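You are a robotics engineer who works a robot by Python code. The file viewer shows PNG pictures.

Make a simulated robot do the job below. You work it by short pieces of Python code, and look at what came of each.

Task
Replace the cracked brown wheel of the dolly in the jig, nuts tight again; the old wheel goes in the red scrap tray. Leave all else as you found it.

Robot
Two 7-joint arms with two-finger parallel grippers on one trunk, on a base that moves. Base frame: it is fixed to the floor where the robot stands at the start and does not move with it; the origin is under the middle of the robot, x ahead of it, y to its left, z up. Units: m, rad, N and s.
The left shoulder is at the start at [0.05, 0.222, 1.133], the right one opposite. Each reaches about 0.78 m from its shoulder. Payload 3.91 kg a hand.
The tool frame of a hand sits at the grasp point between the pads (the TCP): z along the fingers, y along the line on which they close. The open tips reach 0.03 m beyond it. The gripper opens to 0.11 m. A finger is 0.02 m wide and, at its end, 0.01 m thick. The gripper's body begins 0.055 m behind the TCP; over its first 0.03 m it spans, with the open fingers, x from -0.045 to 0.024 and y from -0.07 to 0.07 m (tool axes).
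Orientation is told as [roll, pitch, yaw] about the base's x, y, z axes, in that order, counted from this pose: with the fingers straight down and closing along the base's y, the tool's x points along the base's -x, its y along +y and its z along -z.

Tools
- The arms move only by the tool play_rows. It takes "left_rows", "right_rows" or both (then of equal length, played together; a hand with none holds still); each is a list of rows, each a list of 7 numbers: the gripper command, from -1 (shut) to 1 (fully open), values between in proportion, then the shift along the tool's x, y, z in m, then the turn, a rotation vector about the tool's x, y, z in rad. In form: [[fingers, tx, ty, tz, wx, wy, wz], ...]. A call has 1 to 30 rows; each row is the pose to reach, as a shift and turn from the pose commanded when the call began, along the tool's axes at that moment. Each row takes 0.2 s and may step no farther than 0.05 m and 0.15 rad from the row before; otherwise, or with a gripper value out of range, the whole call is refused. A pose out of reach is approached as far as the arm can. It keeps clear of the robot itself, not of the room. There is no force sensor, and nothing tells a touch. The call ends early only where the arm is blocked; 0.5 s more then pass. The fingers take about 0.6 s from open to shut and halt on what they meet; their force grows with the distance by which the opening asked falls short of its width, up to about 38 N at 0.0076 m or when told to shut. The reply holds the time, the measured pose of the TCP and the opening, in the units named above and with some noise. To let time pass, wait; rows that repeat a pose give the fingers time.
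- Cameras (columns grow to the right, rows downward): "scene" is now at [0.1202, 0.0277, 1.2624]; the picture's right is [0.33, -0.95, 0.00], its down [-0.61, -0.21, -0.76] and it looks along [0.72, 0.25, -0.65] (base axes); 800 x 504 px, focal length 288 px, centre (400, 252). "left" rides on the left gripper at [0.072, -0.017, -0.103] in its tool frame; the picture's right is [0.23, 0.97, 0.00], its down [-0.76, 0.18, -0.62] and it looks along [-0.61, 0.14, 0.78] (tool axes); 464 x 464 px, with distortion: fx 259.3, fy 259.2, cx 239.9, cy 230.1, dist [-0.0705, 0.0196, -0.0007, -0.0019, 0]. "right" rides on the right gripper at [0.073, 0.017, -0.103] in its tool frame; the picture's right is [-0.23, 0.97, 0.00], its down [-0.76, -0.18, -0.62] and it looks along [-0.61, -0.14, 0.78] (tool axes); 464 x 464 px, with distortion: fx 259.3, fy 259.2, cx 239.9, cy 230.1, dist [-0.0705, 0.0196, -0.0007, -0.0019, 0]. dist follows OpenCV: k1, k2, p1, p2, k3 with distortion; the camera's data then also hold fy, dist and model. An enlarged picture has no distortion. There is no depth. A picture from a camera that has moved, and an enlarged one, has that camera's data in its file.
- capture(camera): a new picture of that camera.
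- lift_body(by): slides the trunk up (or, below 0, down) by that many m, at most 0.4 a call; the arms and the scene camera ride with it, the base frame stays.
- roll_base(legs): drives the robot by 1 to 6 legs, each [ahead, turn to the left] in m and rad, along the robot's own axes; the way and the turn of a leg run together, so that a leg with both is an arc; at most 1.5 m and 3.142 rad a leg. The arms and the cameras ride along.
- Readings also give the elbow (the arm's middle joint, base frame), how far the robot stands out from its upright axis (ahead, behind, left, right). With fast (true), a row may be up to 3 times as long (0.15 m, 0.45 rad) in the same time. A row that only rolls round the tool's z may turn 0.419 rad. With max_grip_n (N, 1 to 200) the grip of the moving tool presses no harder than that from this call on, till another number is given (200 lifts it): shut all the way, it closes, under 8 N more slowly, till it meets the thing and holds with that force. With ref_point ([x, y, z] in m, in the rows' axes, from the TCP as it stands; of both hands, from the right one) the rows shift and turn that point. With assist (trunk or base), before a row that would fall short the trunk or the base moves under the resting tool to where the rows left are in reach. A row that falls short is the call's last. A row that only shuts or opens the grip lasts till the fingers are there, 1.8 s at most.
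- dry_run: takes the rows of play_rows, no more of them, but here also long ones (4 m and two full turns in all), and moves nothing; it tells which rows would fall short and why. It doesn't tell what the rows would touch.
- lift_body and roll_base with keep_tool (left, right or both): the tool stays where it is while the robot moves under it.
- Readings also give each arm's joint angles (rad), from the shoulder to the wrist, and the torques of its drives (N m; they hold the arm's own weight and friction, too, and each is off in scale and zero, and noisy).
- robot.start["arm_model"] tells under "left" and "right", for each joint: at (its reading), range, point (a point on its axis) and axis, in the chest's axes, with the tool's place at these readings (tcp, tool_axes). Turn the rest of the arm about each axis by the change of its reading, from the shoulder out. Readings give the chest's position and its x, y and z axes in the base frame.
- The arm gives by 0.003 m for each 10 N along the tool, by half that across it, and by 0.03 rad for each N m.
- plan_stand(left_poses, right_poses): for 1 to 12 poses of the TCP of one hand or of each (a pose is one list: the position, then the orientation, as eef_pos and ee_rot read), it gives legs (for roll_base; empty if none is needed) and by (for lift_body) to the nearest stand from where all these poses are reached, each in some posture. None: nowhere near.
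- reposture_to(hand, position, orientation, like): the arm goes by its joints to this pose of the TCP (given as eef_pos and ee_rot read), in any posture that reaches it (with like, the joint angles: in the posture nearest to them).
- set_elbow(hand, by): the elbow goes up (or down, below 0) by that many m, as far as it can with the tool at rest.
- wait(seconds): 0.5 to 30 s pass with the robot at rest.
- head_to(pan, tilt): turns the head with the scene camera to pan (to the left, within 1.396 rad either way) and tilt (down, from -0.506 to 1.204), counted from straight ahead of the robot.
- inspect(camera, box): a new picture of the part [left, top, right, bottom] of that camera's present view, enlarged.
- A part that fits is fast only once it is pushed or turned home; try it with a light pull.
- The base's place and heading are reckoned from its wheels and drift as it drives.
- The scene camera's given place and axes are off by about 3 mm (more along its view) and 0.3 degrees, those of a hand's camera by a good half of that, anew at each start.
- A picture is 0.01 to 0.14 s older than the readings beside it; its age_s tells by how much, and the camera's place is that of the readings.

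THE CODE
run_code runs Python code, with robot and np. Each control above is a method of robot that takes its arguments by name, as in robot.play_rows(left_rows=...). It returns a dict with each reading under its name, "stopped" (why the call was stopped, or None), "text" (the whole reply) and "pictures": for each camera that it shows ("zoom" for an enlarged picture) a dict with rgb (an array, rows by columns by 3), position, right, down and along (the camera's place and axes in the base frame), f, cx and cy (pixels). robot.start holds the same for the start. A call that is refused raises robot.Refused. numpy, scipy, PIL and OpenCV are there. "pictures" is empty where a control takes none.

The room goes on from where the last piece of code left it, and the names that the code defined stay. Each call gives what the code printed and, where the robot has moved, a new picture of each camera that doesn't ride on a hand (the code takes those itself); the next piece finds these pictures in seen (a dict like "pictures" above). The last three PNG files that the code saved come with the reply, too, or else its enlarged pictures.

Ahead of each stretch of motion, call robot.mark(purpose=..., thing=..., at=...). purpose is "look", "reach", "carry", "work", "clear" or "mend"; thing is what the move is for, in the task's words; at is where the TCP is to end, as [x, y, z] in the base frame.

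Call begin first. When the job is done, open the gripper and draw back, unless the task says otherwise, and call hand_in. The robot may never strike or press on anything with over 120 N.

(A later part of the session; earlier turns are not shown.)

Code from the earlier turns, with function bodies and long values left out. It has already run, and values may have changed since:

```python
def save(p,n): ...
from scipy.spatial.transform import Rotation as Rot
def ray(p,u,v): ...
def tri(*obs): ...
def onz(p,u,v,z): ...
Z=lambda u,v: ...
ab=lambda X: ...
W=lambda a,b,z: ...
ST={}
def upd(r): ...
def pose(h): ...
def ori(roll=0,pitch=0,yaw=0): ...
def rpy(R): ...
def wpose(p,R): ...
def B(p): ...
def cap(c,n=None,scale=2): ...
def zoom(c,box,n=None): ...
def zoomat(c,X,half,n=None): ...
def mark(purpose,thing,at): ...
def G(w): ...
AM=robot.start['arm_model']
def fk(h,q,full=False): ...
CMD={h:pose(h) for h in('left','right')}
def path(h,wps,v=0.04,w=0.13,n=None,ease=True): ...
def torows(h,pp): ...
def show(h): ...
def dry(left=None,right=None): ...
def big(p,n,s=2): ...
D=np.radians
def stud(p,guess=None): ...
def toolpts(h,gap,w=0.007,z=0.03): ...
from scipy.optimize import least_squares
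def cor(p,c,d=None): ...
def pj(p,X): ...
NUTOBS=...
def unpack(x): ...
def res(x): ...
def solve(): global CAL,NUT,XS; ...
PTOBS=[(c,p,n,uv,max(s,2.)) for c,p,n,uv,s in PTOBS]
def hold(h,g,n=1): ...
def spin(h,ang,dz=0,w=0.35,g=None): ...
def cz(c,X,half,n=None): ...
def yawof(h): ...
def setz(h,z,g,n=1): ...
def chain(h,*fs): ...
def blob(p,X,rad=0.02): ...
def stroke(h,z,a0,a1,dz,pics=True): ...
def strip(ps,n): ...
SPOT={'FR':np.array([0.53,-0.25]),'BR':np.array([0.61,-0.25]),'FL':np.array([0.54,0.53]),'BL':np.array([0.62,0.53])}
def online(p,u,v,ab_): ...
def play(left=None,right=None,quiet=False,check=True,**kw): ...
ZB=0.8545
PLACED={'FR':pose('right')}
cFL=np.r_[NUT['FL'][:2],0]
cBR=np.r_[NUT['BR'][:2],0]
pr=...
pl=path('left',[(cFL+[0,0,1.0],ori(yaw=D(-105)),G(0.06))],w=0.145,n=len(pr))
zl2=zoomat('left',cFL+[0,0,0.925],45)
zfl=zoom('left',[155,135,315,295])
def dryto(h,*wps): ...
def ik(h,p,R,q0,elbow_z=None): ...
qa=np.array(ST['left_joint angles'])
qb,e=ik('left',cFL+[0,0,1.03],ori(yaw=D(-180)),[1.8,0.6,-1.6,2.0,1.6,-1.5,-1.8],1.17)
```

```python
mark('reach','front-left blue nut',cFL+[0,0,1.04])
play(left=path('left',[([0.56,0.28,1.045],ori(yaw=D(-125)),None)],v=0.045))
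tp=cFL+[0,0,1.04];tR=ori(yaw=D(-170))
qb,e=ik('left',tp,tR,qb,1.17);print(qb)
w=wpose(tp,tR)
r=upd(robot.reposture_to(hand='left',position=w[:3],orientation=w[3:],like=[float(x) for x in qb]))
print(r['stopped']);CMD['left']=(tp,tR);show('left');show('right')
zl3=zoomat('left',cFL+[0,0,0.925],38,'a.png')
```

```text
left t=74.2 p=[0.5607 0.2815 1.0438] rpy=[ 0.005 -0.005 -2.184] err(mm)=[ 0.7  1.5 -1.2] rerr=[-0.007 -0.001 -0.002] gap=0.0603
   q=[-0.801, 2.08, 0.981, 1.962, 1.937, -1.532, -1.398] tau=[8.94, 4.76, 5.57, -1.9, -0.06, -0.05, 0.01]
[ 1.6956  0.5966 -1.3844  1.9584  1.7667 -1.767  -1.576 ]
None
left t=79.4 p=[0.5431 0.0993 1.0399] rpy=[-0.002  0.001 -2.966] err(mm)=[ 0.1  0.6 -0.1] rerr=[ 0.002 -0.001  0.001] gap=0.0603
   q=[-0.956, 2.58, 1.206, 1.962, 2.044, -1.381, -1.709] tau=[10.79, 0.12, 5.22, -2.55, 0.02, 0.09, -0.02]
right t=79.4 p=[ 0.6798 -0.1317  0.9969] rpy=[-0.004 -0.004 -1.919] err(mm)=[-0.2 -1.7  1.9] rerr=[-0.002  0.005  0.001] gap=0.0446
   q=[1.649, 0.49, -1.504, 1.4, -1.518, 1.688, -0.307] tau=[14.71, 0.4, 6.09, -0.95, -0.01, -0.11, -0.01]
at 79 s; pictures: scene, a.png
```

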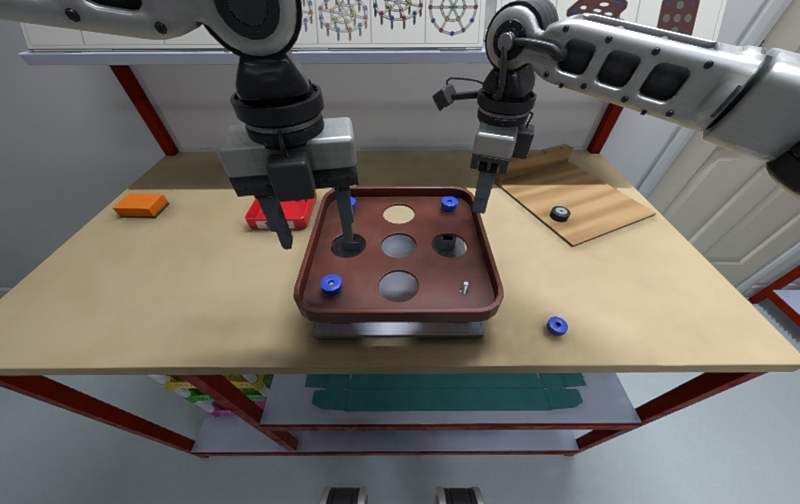

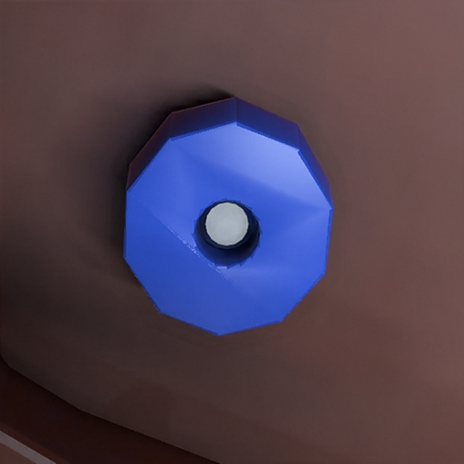

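```python
qa=np.array(ST['left_joint angles']);pa=pose('left')[0]
for tp in ([0.54,0.25,1.0],[0.54,0.3,1.0],[0.56,0.33,1.0],[0.52,0.36,1.0]):
  for ez in(1.12,1.2,1.27):
    tp=np.array(tp);qb,e=ik('left',tp,ori(yaw=D(-170)),[1.8,0.9,-1.6,2.0,1.6,-1.5,-1.8],ez)
    Ps=np.array([fk('left',qa+f*(qb-qa))[0] for f in np.linspace(0,1,21)])
    d=tp-pa;t=np.clip((Ps-pa)@d/(d@d),0,1);dev=np.linalg.norm(Ps-pa-t[:,None]*d,axis=1).max()
    print(tp,ez,np.round(qb,2),'dev',round(dev,3),'minz',round(Ps[:,2].min(),3))
```

```text
[0.54 0.25 1.  ] 1.12 [ 1.46  1.09 -1.22  2.1   1.65 -1.81 -1.95] dev 0.172 minz 0.992
[0.54 0.25 1.  ] 1.2 [ 2.08  1.08 -1.95  2.1   1.81 -1.52 -2.  ] dev 0.175 minz 0.99
[0.54 0.25 1.  ] 1.27 [ 2.48  0.93 -2.45  2.1   1.97 -1.26 -2.09] dev 0.162 minz 0.987
[0.54 0.3  1.  ] 1.12 [ 1.42  1.22 -1.18  2.07  1.64 -1.81 -2.12] dev 0.144 minz 0.996
[0.54 0.3  1.  ] 1.2 [ 2.24  1.2  -2.14  2.07  1.81 -1.52 -2.17] dev 0.152 minz 0.987
[0.54 0.3  1.  ] 1.27 [ 2.57  1.05 -2.57  2.07  1.93 -1.32 -2.23] dev 0.139 minz 0.981
[0.56 0.33 1.  ] 1.12 [ 1.41  1.24 -1.18  1.95  1.61 -1.81 -2.26] dev 0.141 minz 0.996
[0.56 0.33 1.  ] 1.2 [ 2.26  1.2  -2.19  1.95  1.8  -1.52 -2.3 ] dev 0.147 minz 0.982
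[0.56 0.33 1.  ] 1.27 [ 2.54  1.08 -2.57  1.95  1.92 -1.35 -2.35] dev 0.133 minz 0.973
[0.52 0.36 1.  ] 1.12 [ 1.24  1.41 -1.    2.06  1.64 -1.81 -2.32] dev 0.11 minz 1.0
[0.52 0.36 1.  ] 1.2 [ 2.66  1.34 -2.57  2.06  1.79 -1.54 -2.36] dev 0.135 minz 0.982
[0.52 0.36 1.  ] 1.27 [ 2.66  1.33 -2.57  2.06  1.79 -1.54 -2.36] dev 0.134 minz 0.982
at 79 s; pictures: none, as the robot has not moved
```

```python
tp=np.array([0.54,0.32,1.0]);tR=ori(yaw=D(-170))
qb,e=ik('left',tp,tR,[1.4,1.25,-1.15,2.0,1.6,-1.8,-2.1],1.13);print(qb)
mark('mend','left arm posture for the blue nuts',tp)
w=wpose(tp,tR)
r=upd(robot.reposture_to(hand='left',position=w[:3],orientation=w[3:],like=[float(x) for x in qb]))
print(r['text']);CMD['left']=(tp,tR);show('left')
```

```text
[ 1.5093  1.2835 -1.2914  2.0459  1.6573 -1.7746 -2.198 ]
t: 84.4
left_eef_pos: [0.3724, 0.507, 1.0008]
left_ee_rot: [0.005, -0.003, -2.565]
left_finger_gap: 0.0603
left_joint angles: [1.45, 1.278, -1.223, 2.04, 1.649, -1.792, -2.199]
left_joint torques: [7.62, 0.6, 6.12, -0.9, -0.03, 0.01, 0.0]
left_elbow: [0.1033, 0.5854, 1.1225]
right_eef_pos: [0.6773, 0.1441, 0.997]
right_ee_rot: [-0.004, -0.004, -1.518]
right_finger_gap: 0.0446
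right_joint angles: [1.642, 0.489, -1.496, 1.4, -1.525, 1.691, -0.305]
right_joint torques: [14.47, 0.46, 6.09, -0.54, -0.07, -0.17, 0.04]
right_elbow: [0.585, -0.1229, 1.1527]
trunk travel left (down, up): [-0.373, 0.11]
robot x, y, heading: [0.1585, 0.0657, 0.4]
stands out: [0.576, 0.293, 0.568, 0.409]
chest position: [0.1573, 0.066, 1.1311]
chest axes: [[0.9208, 0.3901, -0.0001], [-0.3901, 0.9208, 0.0], [0.0001, 0.0, 1.0]]
head pan, tilt: [0.002, 0.801]
left t=84.4 p=[0.5408 0.3214 1.0008] rpy=[ 0.005 -0.003 -2.966] err(mm)=[0.8 1.4 0.8] rerr=[-0.005  0.002  0.001] gap=0.0603
   q=[1.45, 1.278, -1.223, 2.04, 1.649, -1.792, -2.199] tau=[7.62, 0.6, 6.12, -0.9, -0.03, 0.01, 0.0]
at 84 s; pictures: scene
```

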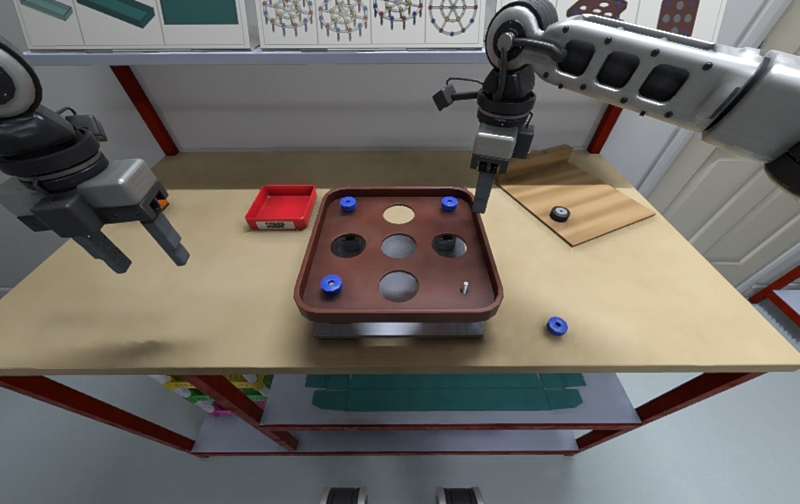

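```python
CMD['right']=(CMD['right'][0]+[0,-0.001,0.001],CMD['right'][1])
mark('reach','front-left and back-right blue nuts',cFL+[0,0,0.972])
pr=path('right',[(cBR+[0,0,0.975],ori(yaw=D(-198)),G(0.046))],w=0.145)
pl=path('left',[(cFL+[0,0.05,0.99],ori(yaw=D(-205)),None),(cFL+[0,0,0.972],ori(yaw=D(-233)),G(0.046))],w=0.145,n=len(pr))
play(left=pl,right=pr)
zl4=zoomat('left',cFL+[0,0,0.925],45);zr6=zoomat('right',cBR+[0,0,0.925],45)
strip([zl4,zr6],'a.png');strip([zl2,zl3],'b.png')
```

```text
left t=87.2 p=[0.5436 0.0986 0.972 ] rpy=[-0.003 -0.001  2.215] err(mm)=[0.6 0.  0. ] rerr=[ 0.003 -0.002 -0.002] gap=0.046
   q=[1.466, 0.599, -1.34, 2.012, 1.564, -1.766, -2.665] tau=[11.95, -0.1, 6.14, -0.5, 0.11, -0.07, -0.01]
right t=87.2 p=[ 0.7362 -0.0898  0.9744] rpy=[ 0.001  -0.004   2.8272] err(mm)=[ 0.4  0.8 -0.6] rerr=[ 0.     0.004 -0.   ] gap=0.0454
   q=[1.616, 0.232, -1.525, 0.99, -1.564, 1.646, 1.073] tau=[16.8, 0.55, 4.75, -0.97, -0.11, -0.05, -0.03]
at 87 s; pictures: scene, a.png, b.png
```

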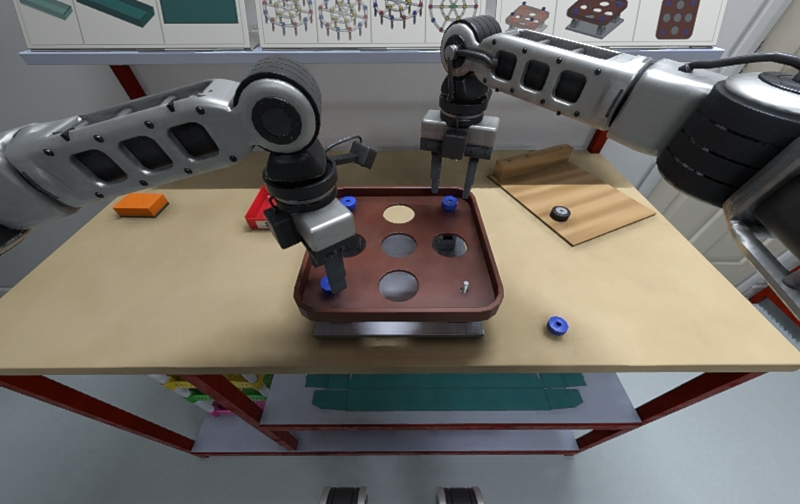

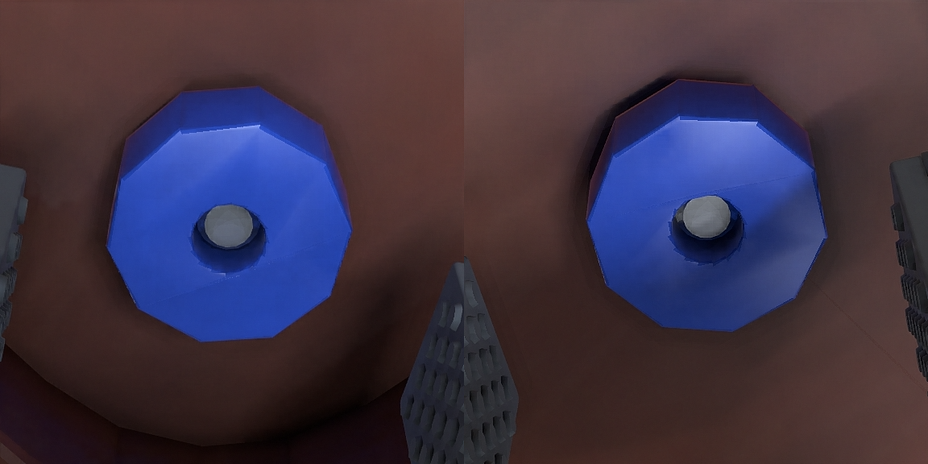

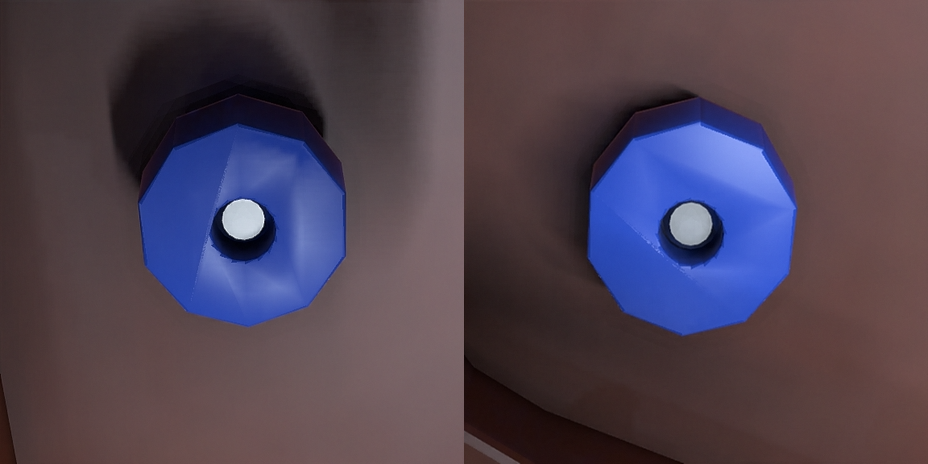

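```python
sh=lambda L,dx=464:[(u-dx,v) for u,v in L]
NUTOBS+=[('left',zl2,'FL',[(238,124),(303,141),(344,193),(345,255),(309,305),(248,326),(186,310),(145,264),(138,201),(174,147)]),
('left',zl3,'FL',sh([(700,121),(763,149),(796,209),(789,273),(746,322),(683,335),(624,311),(589,259),(591,192),(634,139)])),
('left',zl4,'FL',[(259,125),(327,163),(351,231),(332,295),(273,337),(200,341),(136,308),(107,245),(120,179),(181,131)]),
('right',zr6,'BR',sh([(679,117),(756,121),(814,170),(826,237),(796,297),(734,331),(664,327),(608,286),(587,220),(614,154)]))]
PTOBS+=[('left',zl2,'sFL',(243,218.5),2.),('left',zl3,'sFL',(691-464,223),2.),('left',zl4,'sFL',(228,226),2.),('right',zr6,'sBR',(707-464,217),2.)]
s=solve();print(np.round(s.fun[140:220],1))
```

```text
cost 169.67502777084738 291
{'left': array([-0.0022, -0.0002,  0.0012, -0.0003,  0.0079,  0.0081]), 'right': array([-0.0008,  0.0015,  0.0005, -0.0087, -0.0041,  0.0011]), 'scene': array([-0.0008,  0.0007,  0.0015, -0.0029, -0.0043,  0.001 ])}
{'FL': array([0.5441, 0.0994, 0.3221]), 'FR': array([ 0.5442, -0.0916,  0.3311]), 'BL': array([0.735 , 0.097 , 0.3142]), 'BR': array([ 0.7342, -0.0899,  0.321 ])}
[0.9272 0.015  0.9236 0.0098 0.0286 0.0006] sd [0.001  0.     0.0011 0.0001 0.0011 0.0002] [0.0001 0.0001 0.0035 0.0001 0.0001 0.0037 0.3    0.3    0.3    0.0001 0.0001 0.0069]
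[-1.1  0.9 -1.2  0.9 -1.5  1.4 -2.   1.4 -1.4  1.3 -1.1  1.7 -1.6  1.7 -1.5  1.9 -2.   1.2  0.8 -0.7  0.9 -0.9  1.  -1.2  0.5 -0.4  0.2 -0.7  0.5
 -0.1  0.3  0.1 -0.  -0.9  0.3 -0.8  0.3 -1.1 -1.1  0.1 -2.   0.6 -1.5 -0.3 -2.5  0.  -1.6 -0.4 -0.8 -0.  -0.   0.2 -0.9  1.1 -0.4  0.2 -1.6  0.1
 -0.  -0.3  0.4  0.3 -0.2 -0.3  0.2  0.  -0.4  0.2 -0.2 -0.3 -0.2 -0.5  0.1 -0.2  0.4  0.5 -0.1  0.7 -0.5 -1.5]
at 87 s; pictures: none, as the robot has not moved
```

```python
cFL=np.r_[NUT['FL'][:2],0];cBR=np.r_[NUT['BR'][:2],0]
mark('reach','front-left and back-right blue nuts',cFL+[0,0,0.9455])
pr=chain('right',lambda:spin('right',D(-72),w=0.4),lambda:path('right',[(cBR+[0,0,0.9455],None,G(0.043))],v=0.012))
pl=path('left',[(cFL+[0,0,0.9455],None,G(0.043))],v=0.012,n=len(pr))
play(left=pl,right=pr)
play(left=hold('left',-1),right=hold('right',-1))
mark('work','front-left and back-right blue nuts',cFL+[0,0,0.9465])
pl=spin('left',D(312),dz=0.001,w=0.36);pr=spin('right',D(298),dz=0.001,w=0.345);print(len(pl),len(pr))
play(left=pl,right=pr)
strip([cz(h,CMD[h][0]-[0,0,0.02],45) for h in('left','right')],'a.png')
```

```text
left t=89.4 p=[0.5439 0.0993 0.9451] rpy=[0.    0.001 2.217] err(mm)=[-0.2 -0.1 -0.4] rerr=[-0.001 -0.001  0.   ] gap=0.0428
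   q=[1.412, 0.613, -1.375, 2.019, 1.497, -1.719, -2.677] tau=[11.92, 0.17, 5.99, 0.06, 0.02, -0.05, -0.03]
right t=89.4 p=[ 0.7336 -0.089   0.9437] rpy=[-0.    -0.001  1.571] err(mm)=[-0.6  0.9 -1.8] rerr=[0.001 0.    0.   ] gap=0.0435
   q=[1.566, 0.248, -1.543, 1.021, -1.588, 1.588, 2.344] tau=[16.33, -0.09, 5.24, -0.29, -0.06, -0.11, 0.04]
left t=90.0 p=[0.5431 0.0997 0.945 ] rpy=[0.001 0.002 2.216] err(mm)=[-1.   0.3 -0.5] rerr=[-0.002 -0.    -0.001] gap=0.0286
   q=[1.412, 0.613, -1.374, 2.019, 1.499, -1.719, -2.677] tau=[11.88, 0.96, 6.03, -0.51, -0.53, -0.27, -0.01]
right t=90.0 p=[ 0.7336 -0.089   0.9437] rpy=[-0.    -0.001  1.571] err(mm)=[-0.6  0.9 -1.8] rerr=[0.001 0.    0.   ] gap=0.0289
   q=[1.566, 0.246, -1.543, 1.019, -1.588, 1.588, 2.342] tau=[16.18, 0.43, 5.34, -0.45, 0.06, 0.01, -0.01]
17 17
Traceback (most recent call last):
  File "code45", line 10, in <module>
    play(left=pl,right=pr)
    ~~~~^^^^^^^^^^^^^^^^^^
  File "code34", line 12, in play
    if 'short' in t or 'out of reach' in t or 'every row is in reach' not in t: raise RuntimeError(t)
                                                                                ^^^^^^^^^^^^^^^^^^^^^
RuntimeError: left hand would fall short: row 10, 11, 12, 13, 14, 15, 16, 17 (row 10: joint 7 at its end (1 is at the shoulder); short by 0.0 m and 2.723 rad; another posture of the arm reaches the last pose; with assist the robot looks for a place from which the rows are in reach)
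right hand would fall short: row 11, 12, 13, 14, 15, 16, 17 (row 11: joint 3, 7 at its end (1 is at the shoulder); short by 0.003 m and 1.937 rad; another posture of the arm reaches the last pose; with assist the robot looks for a place from which the rows are in reach)
at 90 s; pictures: scene
```

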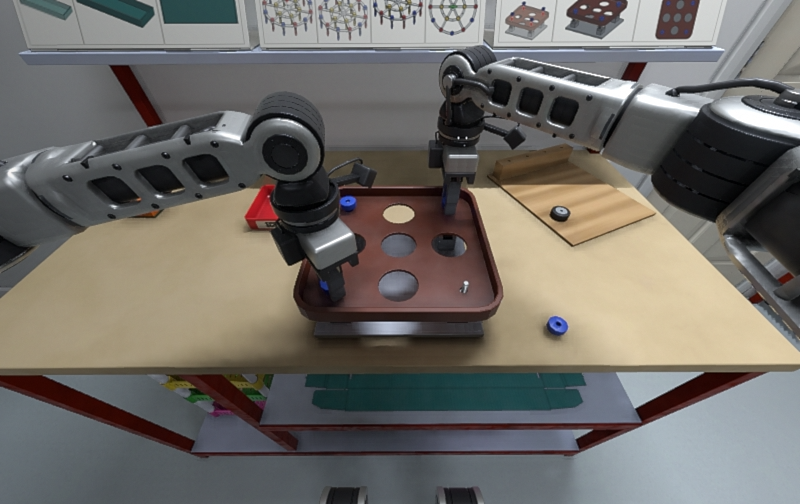

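```python
def torows(h,pp):
    p0,R0=CMD[h];out=[];prev=np.zeros(3)
    for p,R,g in pp:
        v=Rot.from_matrix(R0.T@R).as_rotvec();n=np.linalg.norm(v)
        if n>1e-6:
            v=min([v*(n+2*np.pi*k)/n for k in(-1,0,1)],key=lambda x:np.linalg.norm(x-prev))
        prev=v
        out.append([float(np.clip(g,-1,1))]+list(map(float,R0.T@(p-p0)))+list(map(float,v)))
    return out
play(left=pl,right=pr)
strip([cz(h,CMD[h][0]-[0,0,0.02],45) for h in('left','right')],'a.png')
```

```text
left t=94.1 p=[0.5437 0.1    0.948 ] rpy=[0.002 0.002 1.378] err(mm)=[-0.4  0.6  1.5] rerr=[-0.002  0.002 -0.001] gap=0.0286
   q=[1.337, 0.597, -1.283, 2.018, 1.463, -1.791, 2.759] tau=[11.01, 0.02, 6.16, -0.41, -0.1, 0.04, 0.03]
right t=94.1 p=[ 0.734  -0.0897  0.9455] rpy=[-0.004  0.002  0.49 ] err(mm)=[-0.2  0.2 -1. ] rerr=[-0.004 -0.     0.001] gap=0.0289
   q=[1.574, 0.237, -1.552, 1.007, -1.583, 1.592, -2.862] tau=[18.09, -1.19, 6.06, 0.13, 0.7, -0.03, -0.06]
at 96 s; pictures: scene, a.png
```

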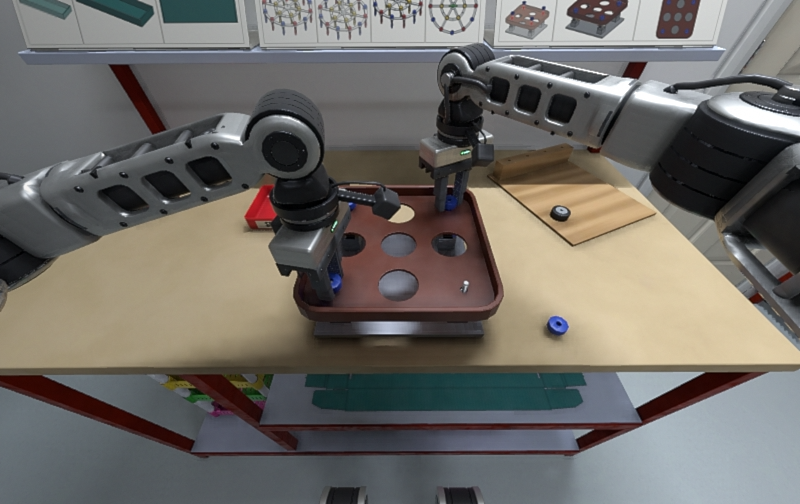

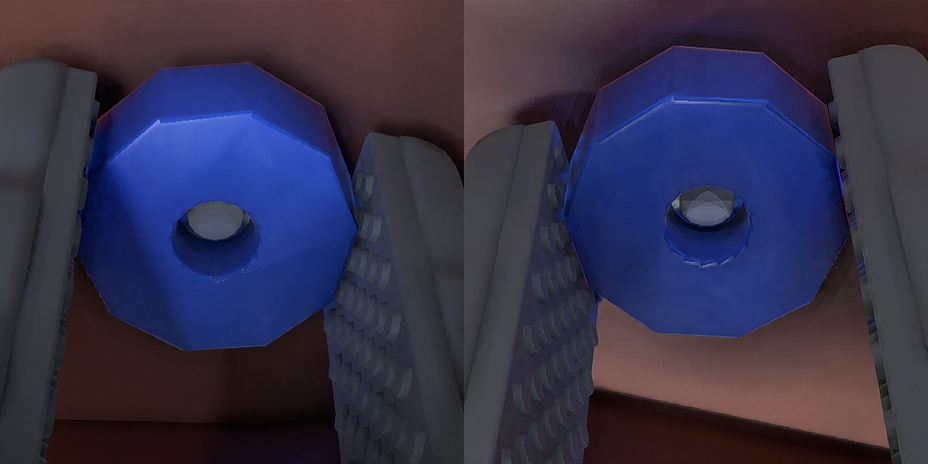

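```python
def stroke2(zs,a0,a1,dz,quiet=True):
    pp={h:chain(h,lambda:setz(h,z,G(0.042)),lambda:spin(h,a0,w=0.405),lambda:hold(h,-1)) for h,z in zs.items()}
    play(**pp,quiet=True)
    s0={h:pose(h)[0][2] for h in zs}
    play(**{h:spin(h,a1,dz=dz,w=0.405) for h in zs},quiet=quiet)
    print({h:(round(s0[h],4),round(pose(h)[0][2]-s0[h],4),round(pose(h)[0][2]-CMD[h][0][2],4),ST[h+'_finger_gap'],ST[h+'_joint angles'][6],ST[h+'_joint torques'][6]) for h in zs})
for i in range(4):
    z=0.9465+0.0009*i
    stroke2({'left':z,'right':z+0.0005},D(-324),D(324),0.001 if i<3 else 0.0035,quiet=i<3)
strip([cz(h,CMD[h][0]-[0,0,0.02],45) for h in('left','right')],'a.png')
```

```text
{'left': (np.float64(0.9456), np.float64(0.0015), np.float64(-0.0004), 0.0268, 2.766, 0.01), 'right': (np.float64(0.9478), np.float64(0.0003), np.float64(0.0001), 0.0285, -2.864, -0.05)}
{'left': (np.float64(0.9473), np.float64(0.0006), np.float64(-0.0005), 0.0266, 2.768, 0.03), 'right': (np.float64(0.9479), np.float64(0.0007), np.float64(-0.0003), 0.0271, -2.866, 0.03)}
{'left': (np.float64(0.9482), np.float64(0.0013), np.float64(0.0002), 0.0283, 2.763, -0.01), 'right': (np.float64(0.9474), np.float64(0.0007), np.float64(-0.0017), 0.0269, -2.861, 0.01)}
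left t=127.8 p=[0.5441 0.099  0.9515] rpy=[0.001 0.001 1.381] err(mm)=[ 0.  -0.4 -1.2] rerr=[-0.001  0.001  0.002] gap=0.0287
   q=[1.377, 0.597, -1.307, 2.016, 1.491, -1.777, 2.768] tau=[11.33, -0.14, 5.91, 0.3, 0.01, 0.02, -0.09]
right t=127.8 p=[ 0.7346 -0.0893  0.9525] rpy=[0.   0.   0.49] err(mm)=[ 0.4  0.6 -0.7] rerr=[0.    0.    0.001] gap=0.0282
   q=[1.583, 0.244, -1.548, 1.014, -1.573, 1.597, -2.862] tau=[15.82, -0.64, 5.31, -0.89, -0.05, -0.12, 0.08]
{'left': (np.float64(0.9495), np.float64(0.002), np.float64(-0.0012), 0.0287, 2.768, -0.09), 'right': (np.float64(0.9478), np.float64(0.0047), np.float64(-0.0007), 0.0282, -2.862, 0.08)}
at 128 s; pictures: scene, a.png
```

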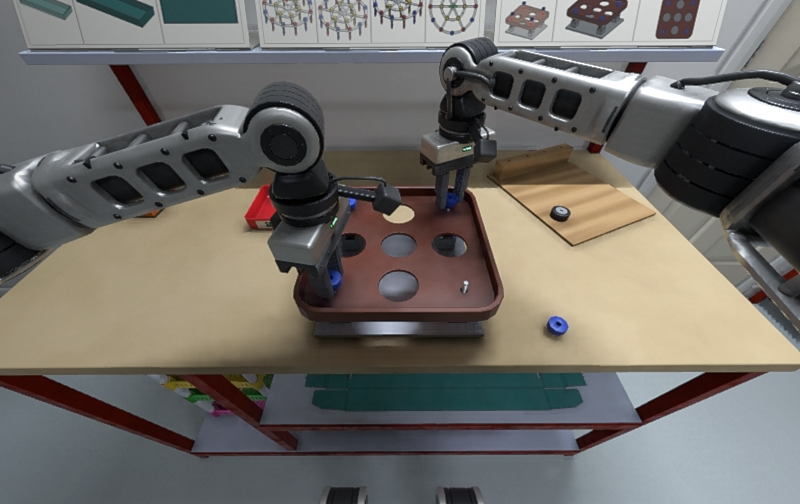

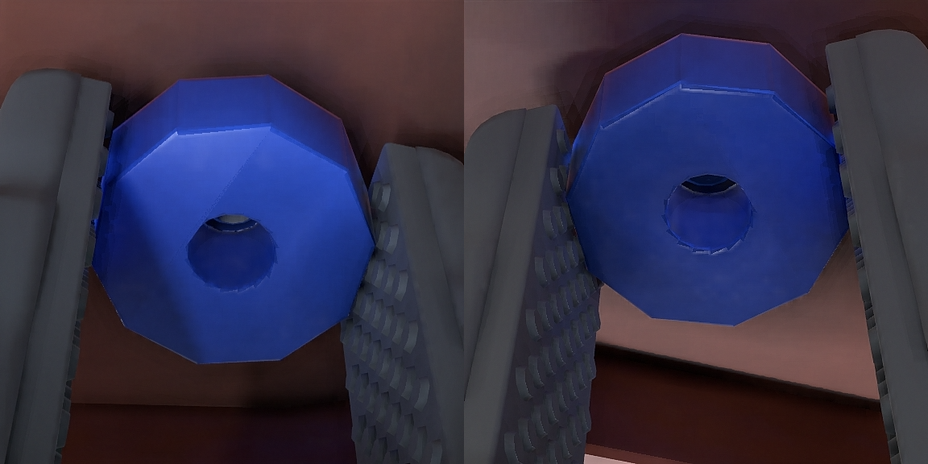

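```python
mark('carry','front-left and back-right blue nuts',cFL+[0,0,0.976])
up=lambda h,d,v=0.008,g=None: path(h,[(CMD[h][0]+[0,0,d],None,g)],v=v)
play(left=up('left',0.005,0.003),right=up('right',0.005,0.003))
ok=all(pose(h)[0][2]-CMD[h][0][2]>-0.0028 for h in CMD);print(ok)
if ok: play(left=up('left',0.02),right=up('right',0.02))
strip([cz(h,CMD[h][0]-[0,0,0.035],70) for h in('left','right')],'a.png')
```

```text
left t=128.7 p=[0.5425 0.0986 0.957 ] rpy=[ 0.001 -0.001  1.376] err(mm)=[-1.5 -0.7 -0.7] rerr=[ 0.001  0.001 -0.003] gap=0.0287
   q=[1.384, 0.599, -1.3, 2.018, 1.503, -1.785, 2.766] tau=[11.89, 0.45, 6.16, 0.29, 0.13, -0.06, -0.1]
right t=128.7 p=[ 0.7355 -0.0905  0.957 ] rpy=[0.001 0.    0.485] err(mm)=[ 1.3 -0.6 -1.2] rerr=[ 0.001  0.    -0.004] gap=0.0282
   q=[1.592, 0.246, -1.545, 1.016, -1.569, 1.606, -2.857] tau=[16.63, -0.2, 5.17, -0.52, -0.04, -0.12, 0.03]
True
left t=130.0 p=[0.5436 0.0984 0.9783] rpy=[ 0.003 -0.001  1.376] err(mm)=[-0.4 -1.   0.6] rerr=[ 0.002  0.003 -0.003] gap=0.0287
   q=[1.463, 0.604, -1.332, 2.012, 1.567, -1.768, 2.773] tau=[11.96, -0.07, 6.21, -0.49, 0.13, -0.07, -0.01]
right t=130.0 p=[ 0.7332 -0.0888  0.9779] rpy=[ 0.001 -0.002  0.485] err(mm)=[-1.   1.1 -0.3] rerr=[ 0.002 -0.001 -0.004] gap=0.0282
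   q=[1.618, 0.241, -1.534, 1.012, -1.557, 1.634, -2.855] tau=[16.89, 0.85, 5.29, -0.77, -0.02, -0.05, 0.03]
at 130 s; pictures: scene, a.png
```

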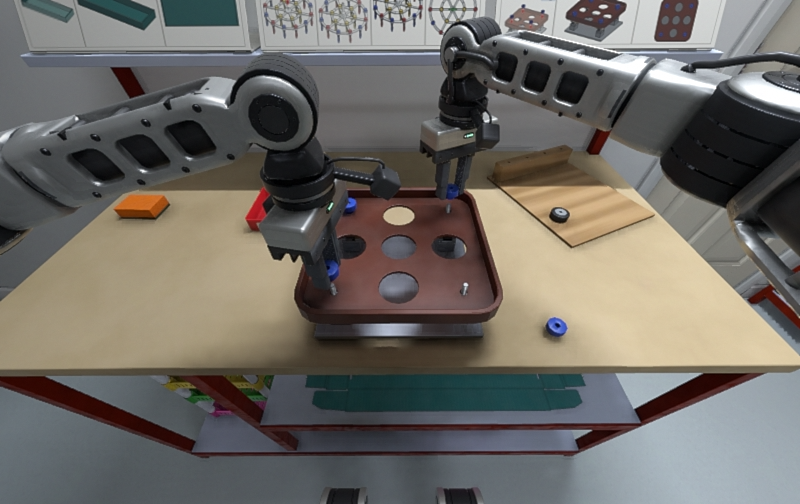

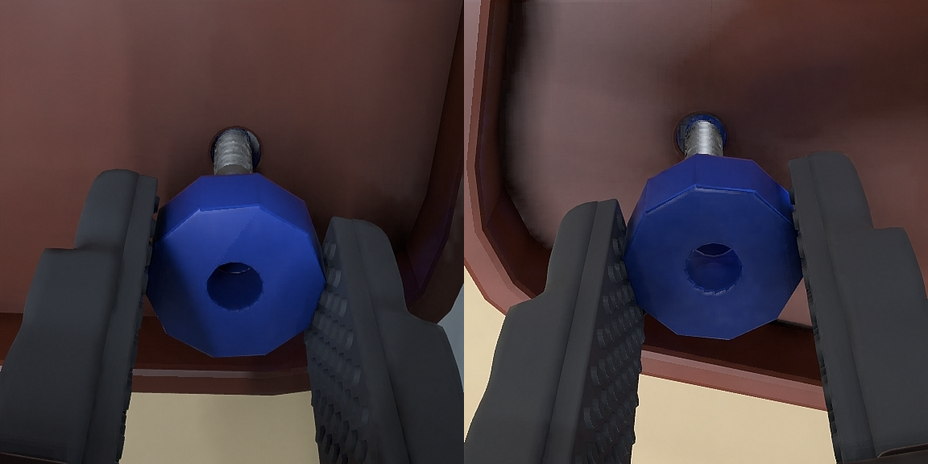

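```python
SPOT.update(FL=np.array([0.60,0.525]),BL=np.array([0.67,0.525]),BR=np.array([0.60,-0.25]))
mark('carry','front-left and back-right blue nuts',[*SPOT['FL'],0.8545])
pl=path('left',[([0.56,0.25,0.985],ori(yaw=D(55)),None),([0.595,0.49,0.93],ori(yaw=D(15)),None),([*SPOT['FL'],0.875],ori(yaw=0),None)],v=0.045)
pr=path('right',[([0.68,-0.2,0.98],ori(yaw=D(15)),None),([*SPOT['BR'],0.93],ori(yaw=0),None),([*SPOT['BR'],0.875],None,None)],n=len(pl))
pl=chain('left',lambda:pl,lambda:path('left',[([*SPOT['FL'],0.8542],None,None)],v=0.007))
pr=chain('right',lambda:pr,lambda:path('right',[([*SPOT['BR'],0.8528],None,None)],v=0.0075))
play(left=pl,right=pr)
strip([cz(h,CMD[h][0]-[0,0,0.02],60) for h in('left','right')],'a.png')
```

```text
left t=133.6 p=[0.6    0.5247 0.8554] rpy=[ 0.    -0.003 -0.002] err(mm)=[ 0.  -0.3  1.2] rerr=[-0.    -0.003 -0.002] gap=0.0287
   q=[1.201, 1.286, -1.361, 1.279, 1.515, -1.4, -0.012] tau=[8.43, 3.58, 5.77, -0.1, 0.01, -0.04, 0.01]
right t=133.6 p=[ 0.6003 -0.2495  0.8561] rpy=[-0.002  0.002  0.004] err(mm)=[0.3 0.5 3.3] rerr=[-0.002  0.002  0.004] gap=0.0266
   q=[1.422, 0.956, -1.655, 1.824, -1.707, 1.398, -2.262] tau=[9.74, 0.8, 4.86, -0.14, -0.11, -0.19, 0.06]
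at 134 s; pictures: scene, a.png
```

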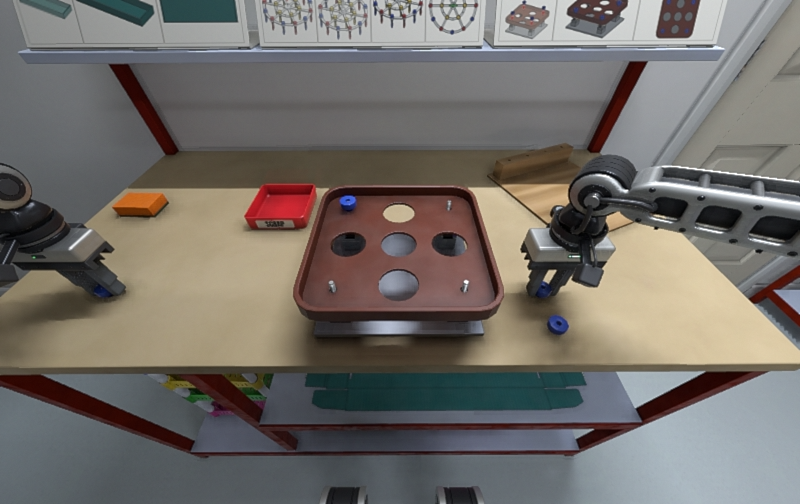

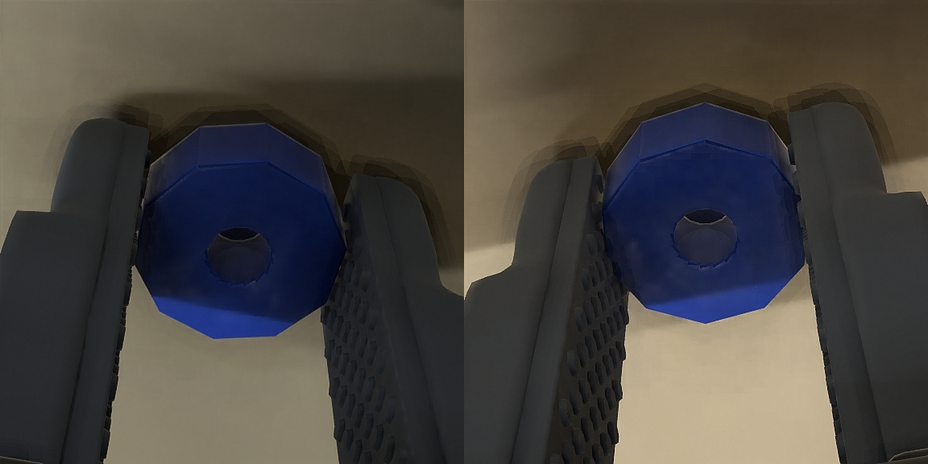

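```python
PLACED['FL']=pose('left');PLACED['BR']=pose('right')
mark('clear','front-left and back-right blue nuts',[*SPOT['FL'],0.9])
play(left=setz('left',0.855,G(0.045)),right=setz('right',0.8555,G(0.045)),quiet=True)
cBL=np.array([0.7338,0.1003,0])
mark('reach','back-left blue nut',cBL+[0,0,0.972])
pl=path('left',[([*SPOT['FL'],0.90],None,None),([0.66,0.36,0.985],ori(yaw=D(-70)),None),(cBL+[0,0,0.975],ori(yaw=D(-162)),None)],w=0.147,v=0.045)
pr=path('right',[([*SPOT['BR'],0.90],None,None),([0.62,-0.22,0.985],None,G(0.04))],v=0.025)
play(left=pl,right=pr)
zl5=zoomat('left',cBL+[0,0,0.925],45,'a.png')
```

```text
left t=139.1 p=[0.7348 0.0987 0.9742] rpy=[-0.001  0.001 -2.833] err(mm)=[ 1.  -1.6 -0.8] rerr=[ 0.001 -0.001 -0.006] gap=0.0449
   q=[1.546, 0.264, -1.388, 1.026, 1.456, -1.712, -2.08] tau=[15.52, 0.48, 5.17, 0.58, -0.07, 0.09, 0.01]
right t=139.1 p=[ 0.62   -0.2195  0.9856] rpy=[-0.003 -0.003  0.002] err(mm)=[-0.   0.5  0.6] rerr=[-0.003 -0.003  0.002] gap=0.0401
   q=[1.648, 0.855, -1.522, 1.772, -1.503, 1.665, -2.224] tau=[12.15, 0.15, 6.12, -1.04, -0.03, -0.11, 0.01]
at 139 s; pictures: scene, a.png
```

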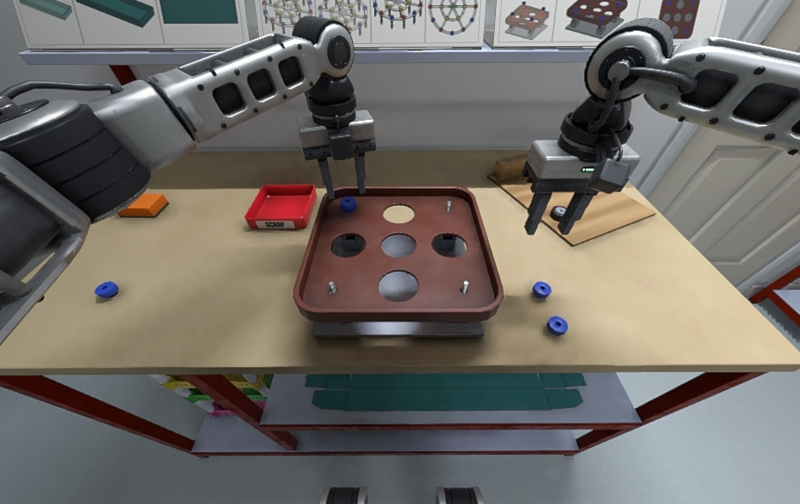

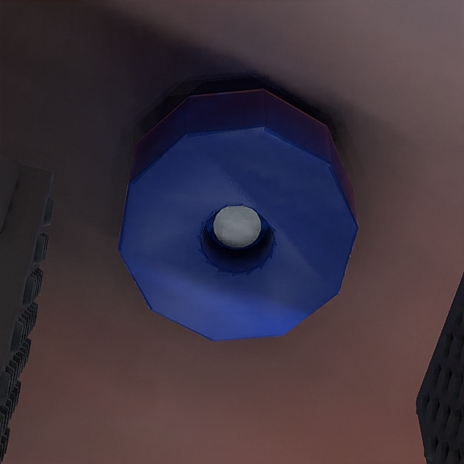

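```python
NUTOBS+=[('left',zl5,'BL',[(265,127),(332,163),(358,228),(340,292),(283,335),(213,339),(149,309),(118,250),(130,183),(188,135)])]
PTOBS+=[('left',zl5,'sBL',(237,226),2.)]
s=solve()
cBL=np.r_[NUT['BL'][:2],0]
mark('reach','back-left blue nut',cBL+[0,0,0.9455])
play(left=path('left',[(cBL+[0,0,0.965],ori(yaw=D(-197.5)),G(0.043)),(cBL+[0,0,0.9455],None,None)],v=0.012,w=0.145))
play(left=hold('left',-1),quiet=True)
mark('work','back-left blue nut',cBL+[0,0,0.952])
play(left=spin('left',D(315),dz=0.001,w=0.36))
for i in range(4):
    stroke2({'left':0.9465+0.0009*i},D(-324),D(324),0.001 if i<3 else 0.0035,quiet=i<3)
strip([cz('left',CMD['left'][0]-[0,0,0.02],45)],'a.png')
```

```text
cost 171.53465388802093 313
{'left': array([-0.0023, -0.0003,  0.0011, -0.0006,  0.008 ,  0.0082]), 'right': array([-0.0008,  0.0015,  0.0005, -0.0087, -0.0041,  0.0012]), 'scene': array([-0.0008,  0.0008,  0.0015, -0.0029, -0.0043,  0.001 ])}
{'FL': array([0.5441, 0.0994, 0.3221]), 'FR': array([ 0.5442, -0.0916,  0.3311]), 'BL': array([0.7338, 0.1005, 0.3162]), 'BR': array([ 0.7342, -0.0899,  0.321 ])}
[0.9272 0.0149 0.9235 0.0098 0.0286 0.0006] sd [0.001  0.     0.0011 0.0001 0.0011 0.0002] [0.0001 0.0001 0.0035 0.0001 0.0001 0.0037 0.0001 0.0001 0.0069 0.0001 0.0001 0.0069]
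left t=140.9 p=[0.7351 0.1013 0.9452] rpy=[-0.003   0.001   2.8362] err(mm)=[ 1.3  0.8 -0.3] rerr=[ 0.003 -0.002  0.   ] gap=0.0437
   q=[1.513, 0.278, -1.429, 1.042, 1.456, -1.651, -2.69] tau=[15.93, -0.53, 5.35, -0.03, -0.04, 0.05, -0.04]
left t=145.3 p=[0.7339 0.1001 0.9478] rpy=[0.002 0.005 2.05 ] err(mm)=[ 0.1 -0.4  1.3] rerr=[-0.005 -0.001 -0.001] gap=0.0271
   q=[1.391, 0.244, -1.178, 1.044, 1.241, -1.77, 2.782] tau=[14.35, 1.14, 4.45, 0.96, -0.23, -0.28, 0.03]
{'left': (np.float64(0.9464), np.float64(0.0025), np.float64(0.0014), 0.027, 2.784, 0.01)}
{'left': (np.float64(0.9493), np.float64(-0.0006), np.float64(0.0003), 0.0282, 2.782, 0.02)}
{'left': (np.float64(0.9493), np.float64(0.0009), np.float64(0.0009), 0.0287, 2.789, 0.01)}
left t=177.4 p=[0.7328 0.1    0.9528] rpy=[0.002 0.    2.053] err(mm)=[-1.  -0.5  0.1] rerr=[-0.001  0.002  0.002] gap=0.0286
   q=[1.408, 0.243, -1.19, 1.035, 1.257, -1.777, 2.782] tau=[16.02, -0.4, 5.32, 1.04, -0.07, 0.02, -0.01]
{'left': (np.float64(0.9491), np.float64(0.0037), np.float64(0.0001), 0.0286, 2.782, -0.01)}
at 177 s; pictures: scene, a.png
```

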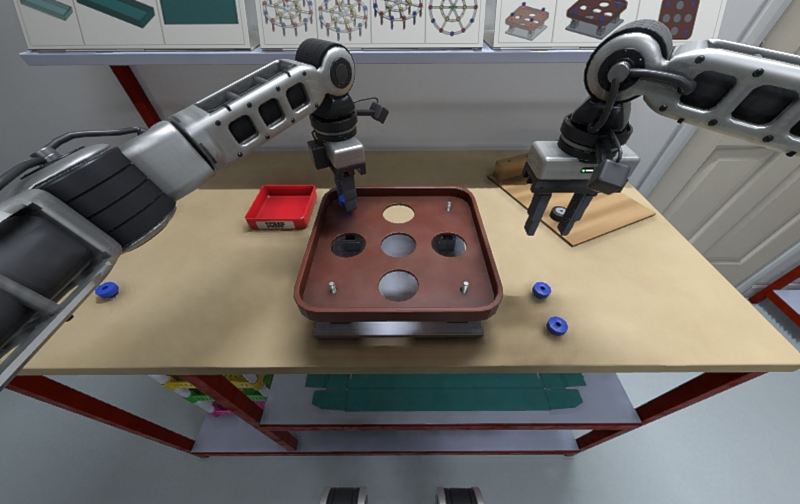

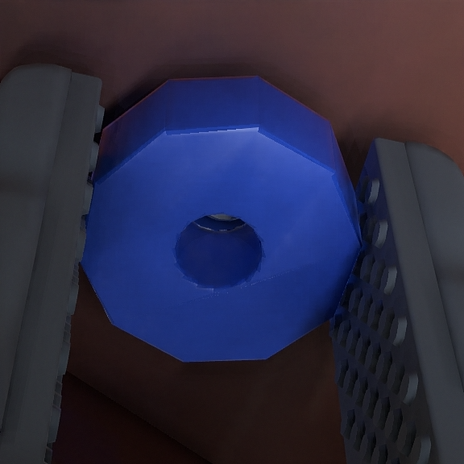

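```python
mark('carry','back-left blue nut',[*SPOT['BL'],0.855])
play(left=up('left',0.006,0.003))
assert pose('left')[0][2]-CMD['left'][0][2]>-0.0028
pl=chain('left',lambda:up('left',0.022),lambda:path('left',[([0.71,0.28,0.985],ori(yaw=D(65)),None),([0.675,0.49,0.93],ori(yaw=D(15)),None),([*SPOT['BL'],0.875],ori(yaw=0),None)],v=0.045),lambda:path('left',[([*SPOT['BL'],0.854],None,None)],v=0.007))
play(left=pl)
strip([cz('left',CMD['left'][0]-[0,0,0.02],60)],'a.png')
Z5=cor(zoom('scene',[285,175,515,345]),'scene');big(Z5,'b.png')
```

```text
left t=178.4 p=[0.7337 0.1002 0.9587] rpy=[0.002 0.    2.051] err(mm)=[-0.  -0.3  0. ] rerr=[-0.001  0.002  0.   ] gap=0.0286
   q=[1.414, 0.248, -1.185, 1.045, 1.26, -1.787, 2.787] tau=[16.06, 0.45, 5.14, 1.44, 0.02, -0.1, -0.03]
left t=183.9 p=[0.6691 0.5253 0.8546] rpy=[-0.001 -0.002 -0.002] err(mm)=[-0.9  0.3  0.6] rerr=[-0.001 -0.002 -0.002] gap=0.0286
   q=[1.216, 0.993, -1.227, 0.859, 1.401, -1.477, -0.162] tau=[9.63, 2.92, 4.01, 0.41, 0.2, 0.16, -0.09]
at 184 s; pictures: scene, a.png, b.png
```

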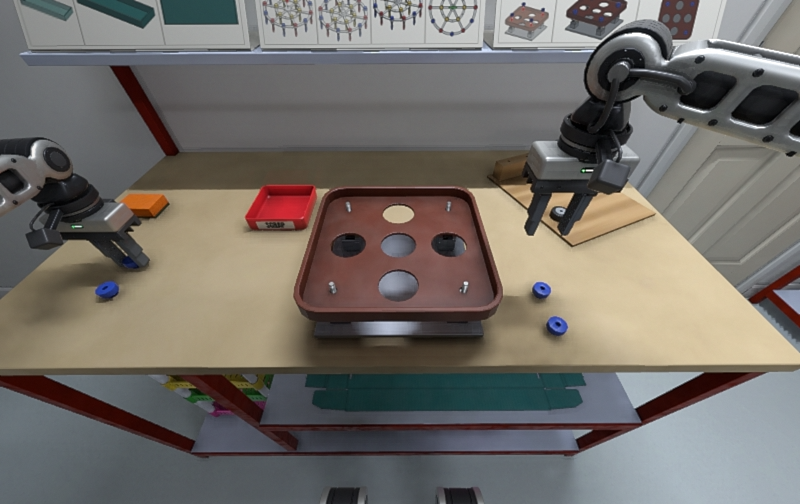

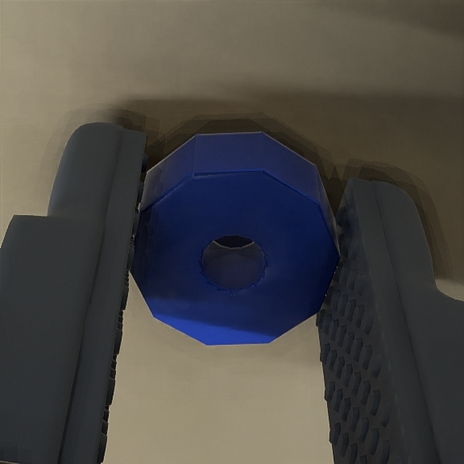

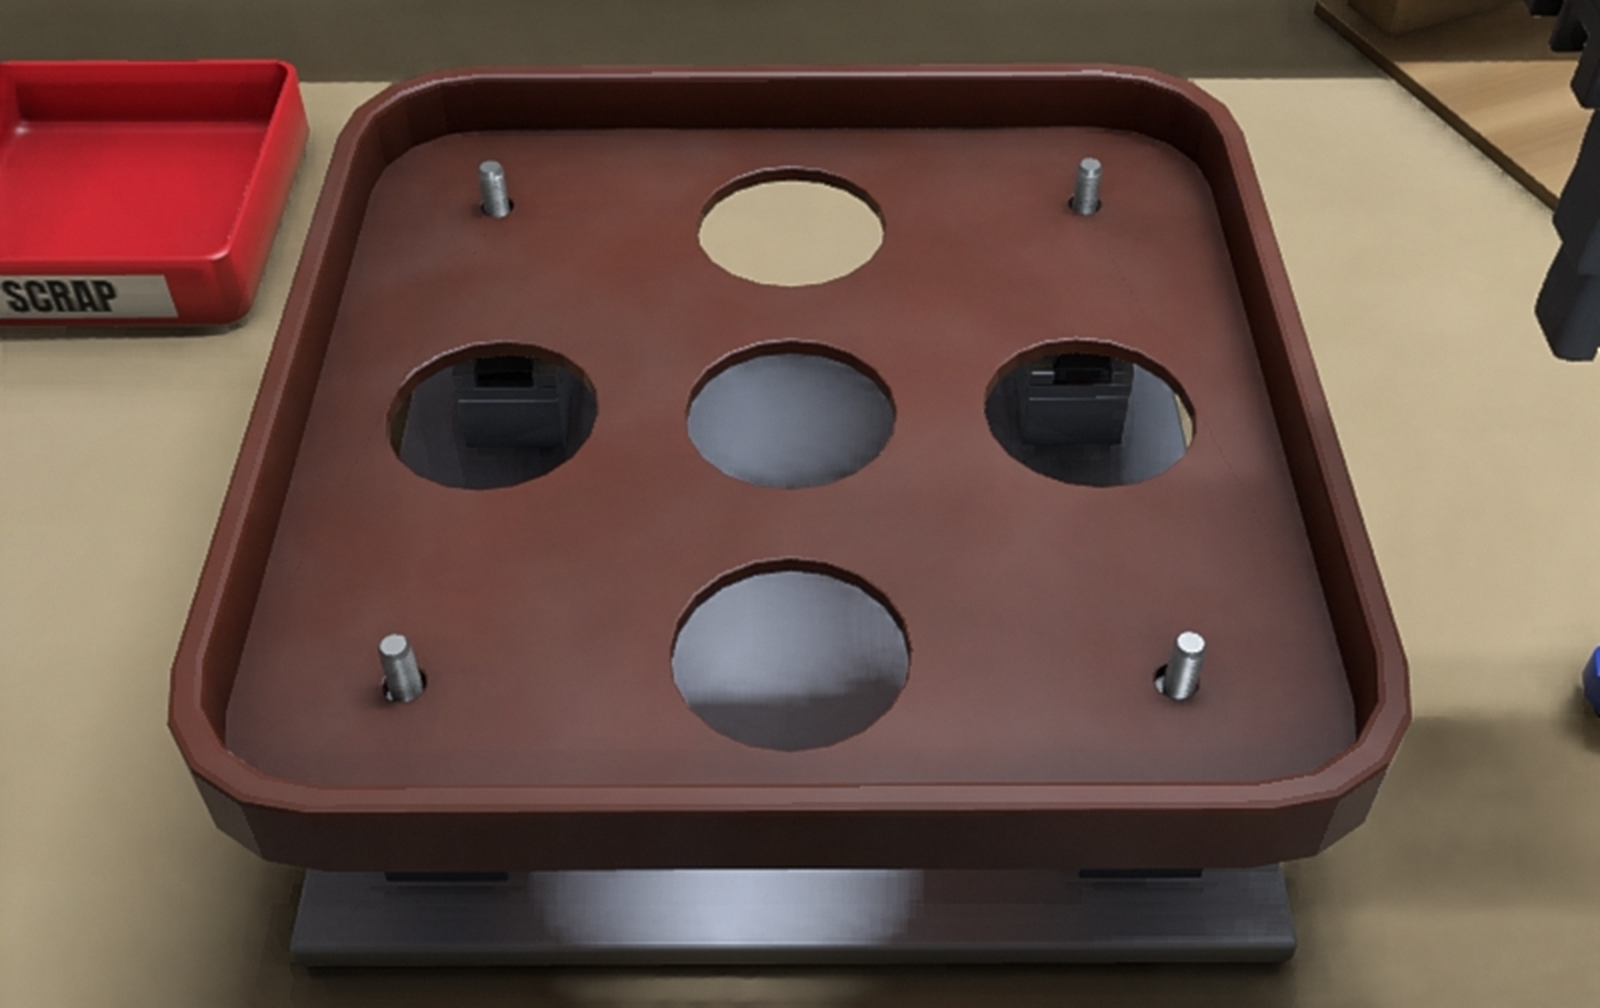

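```python
def ona(p,u,v,a,k=0):
    o,d=ray(p,u,v);return o+d*(a-o[k])/d[k]
zf_=0.9087
for uv in[(404,684),(1178,682),(497,208),(1085,205)]: print('hole',onz(Z5,uv[0]/2,uv[1]/2,zf_))
for uv in[(393,645),(1190,643),(490,167),(1090,164)]: print('stud',onz(Z5,uv[0]/2,uv[1]/2,0.9235))
bi=onz(Z5,395,64,zf_);print('back inner',bi,'top',ona(Z5,395,38.5,bi[0]))
zt_=ona(Z5,395,38.5,bi[0])[2]
fo=onz(Z5,395,404.5,zt_);print('front in/out',onz(Z5,395,393.5,zt_),fo,'bottom',ona(Z5,395,434.5,fo[0]))
print('left floor',onz(Z5,298/2,420/2,zf_),'right floor',onz(Z5,1280/2,420/2,zf_))
for uv in[(243,420),(266,420),(1314,420),(1337,420)]: print(onz(Z5,uv[0]/2,uv[1]/2,zt_))
```

```text
hole [0.5428 0.0997 0.9087]
hole [ 0.5434 -0.0913  0.9087]
hole [0.7327 0.1008 0.9087]
hole [ 0.7339 -0.0897  0.9087]
stud [0.5434 0.0999 0.9235]
stud [ 0.5441 -0.0919  0.9235]
stud [0.7347 0.1013 0.9235]
stud [ 0.7359 -0.0898  0.9235]
back inner [0.7767 0.0062 0.9087] top [0.7767 0.006  0.9291]
front in/out [0.4998 0.0039 0.9291] [0.4942 0.0039 0.9291] bottom [0.4942 0.0041 0.9039]
left floor [0.6353 0.1451 0.9087] right floor [ 0.635  -0.1339  0.9087]
[0.6147 0.1512 0.9291]
[0.6147 0.145  0.9291]
[ 0.6145 -0.135   0.9291]
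[ 0.6145 -0.1411  0.9291]
at 184 s; pictures: none, as the robot has not moved
```

```python
def tcp(pt,R,d=0.03): return np.array(pt,float)-R[:,2]*d
for pit in(0,-12,-20):
  for (a_,b_) in((0.615,0.152),(0.615,0.165),(0.60,0.165)):
    R=ori(pitch=D(pit))
    print(pit,a_,b_,end=' ')
    dryto('right',(tcp([0.6385,-0.138,0.914],R),R),(tcp([0.6385,-0.138,0.95],R),R),(tcp([a_,b_,0.95],R),R),(tcp([a_,b_,0.83],R),R))
```

```text
0 0.615 0.152 every row is in reach
0 0.615 0.165 every row is in reach
0 0.6 0.165 every row is in reach
-12 0.615 0.152 every row is in reach
-12 0.615 0.165 every row is in reach
-12 0.6 0.165 every row is in reach
-20 0.615 0.152 every row is in reach
-20 0.615 0.165 every row is in reach
-20 0.6 0.165 every row is in reach
at 184 s; pictures: scene
```

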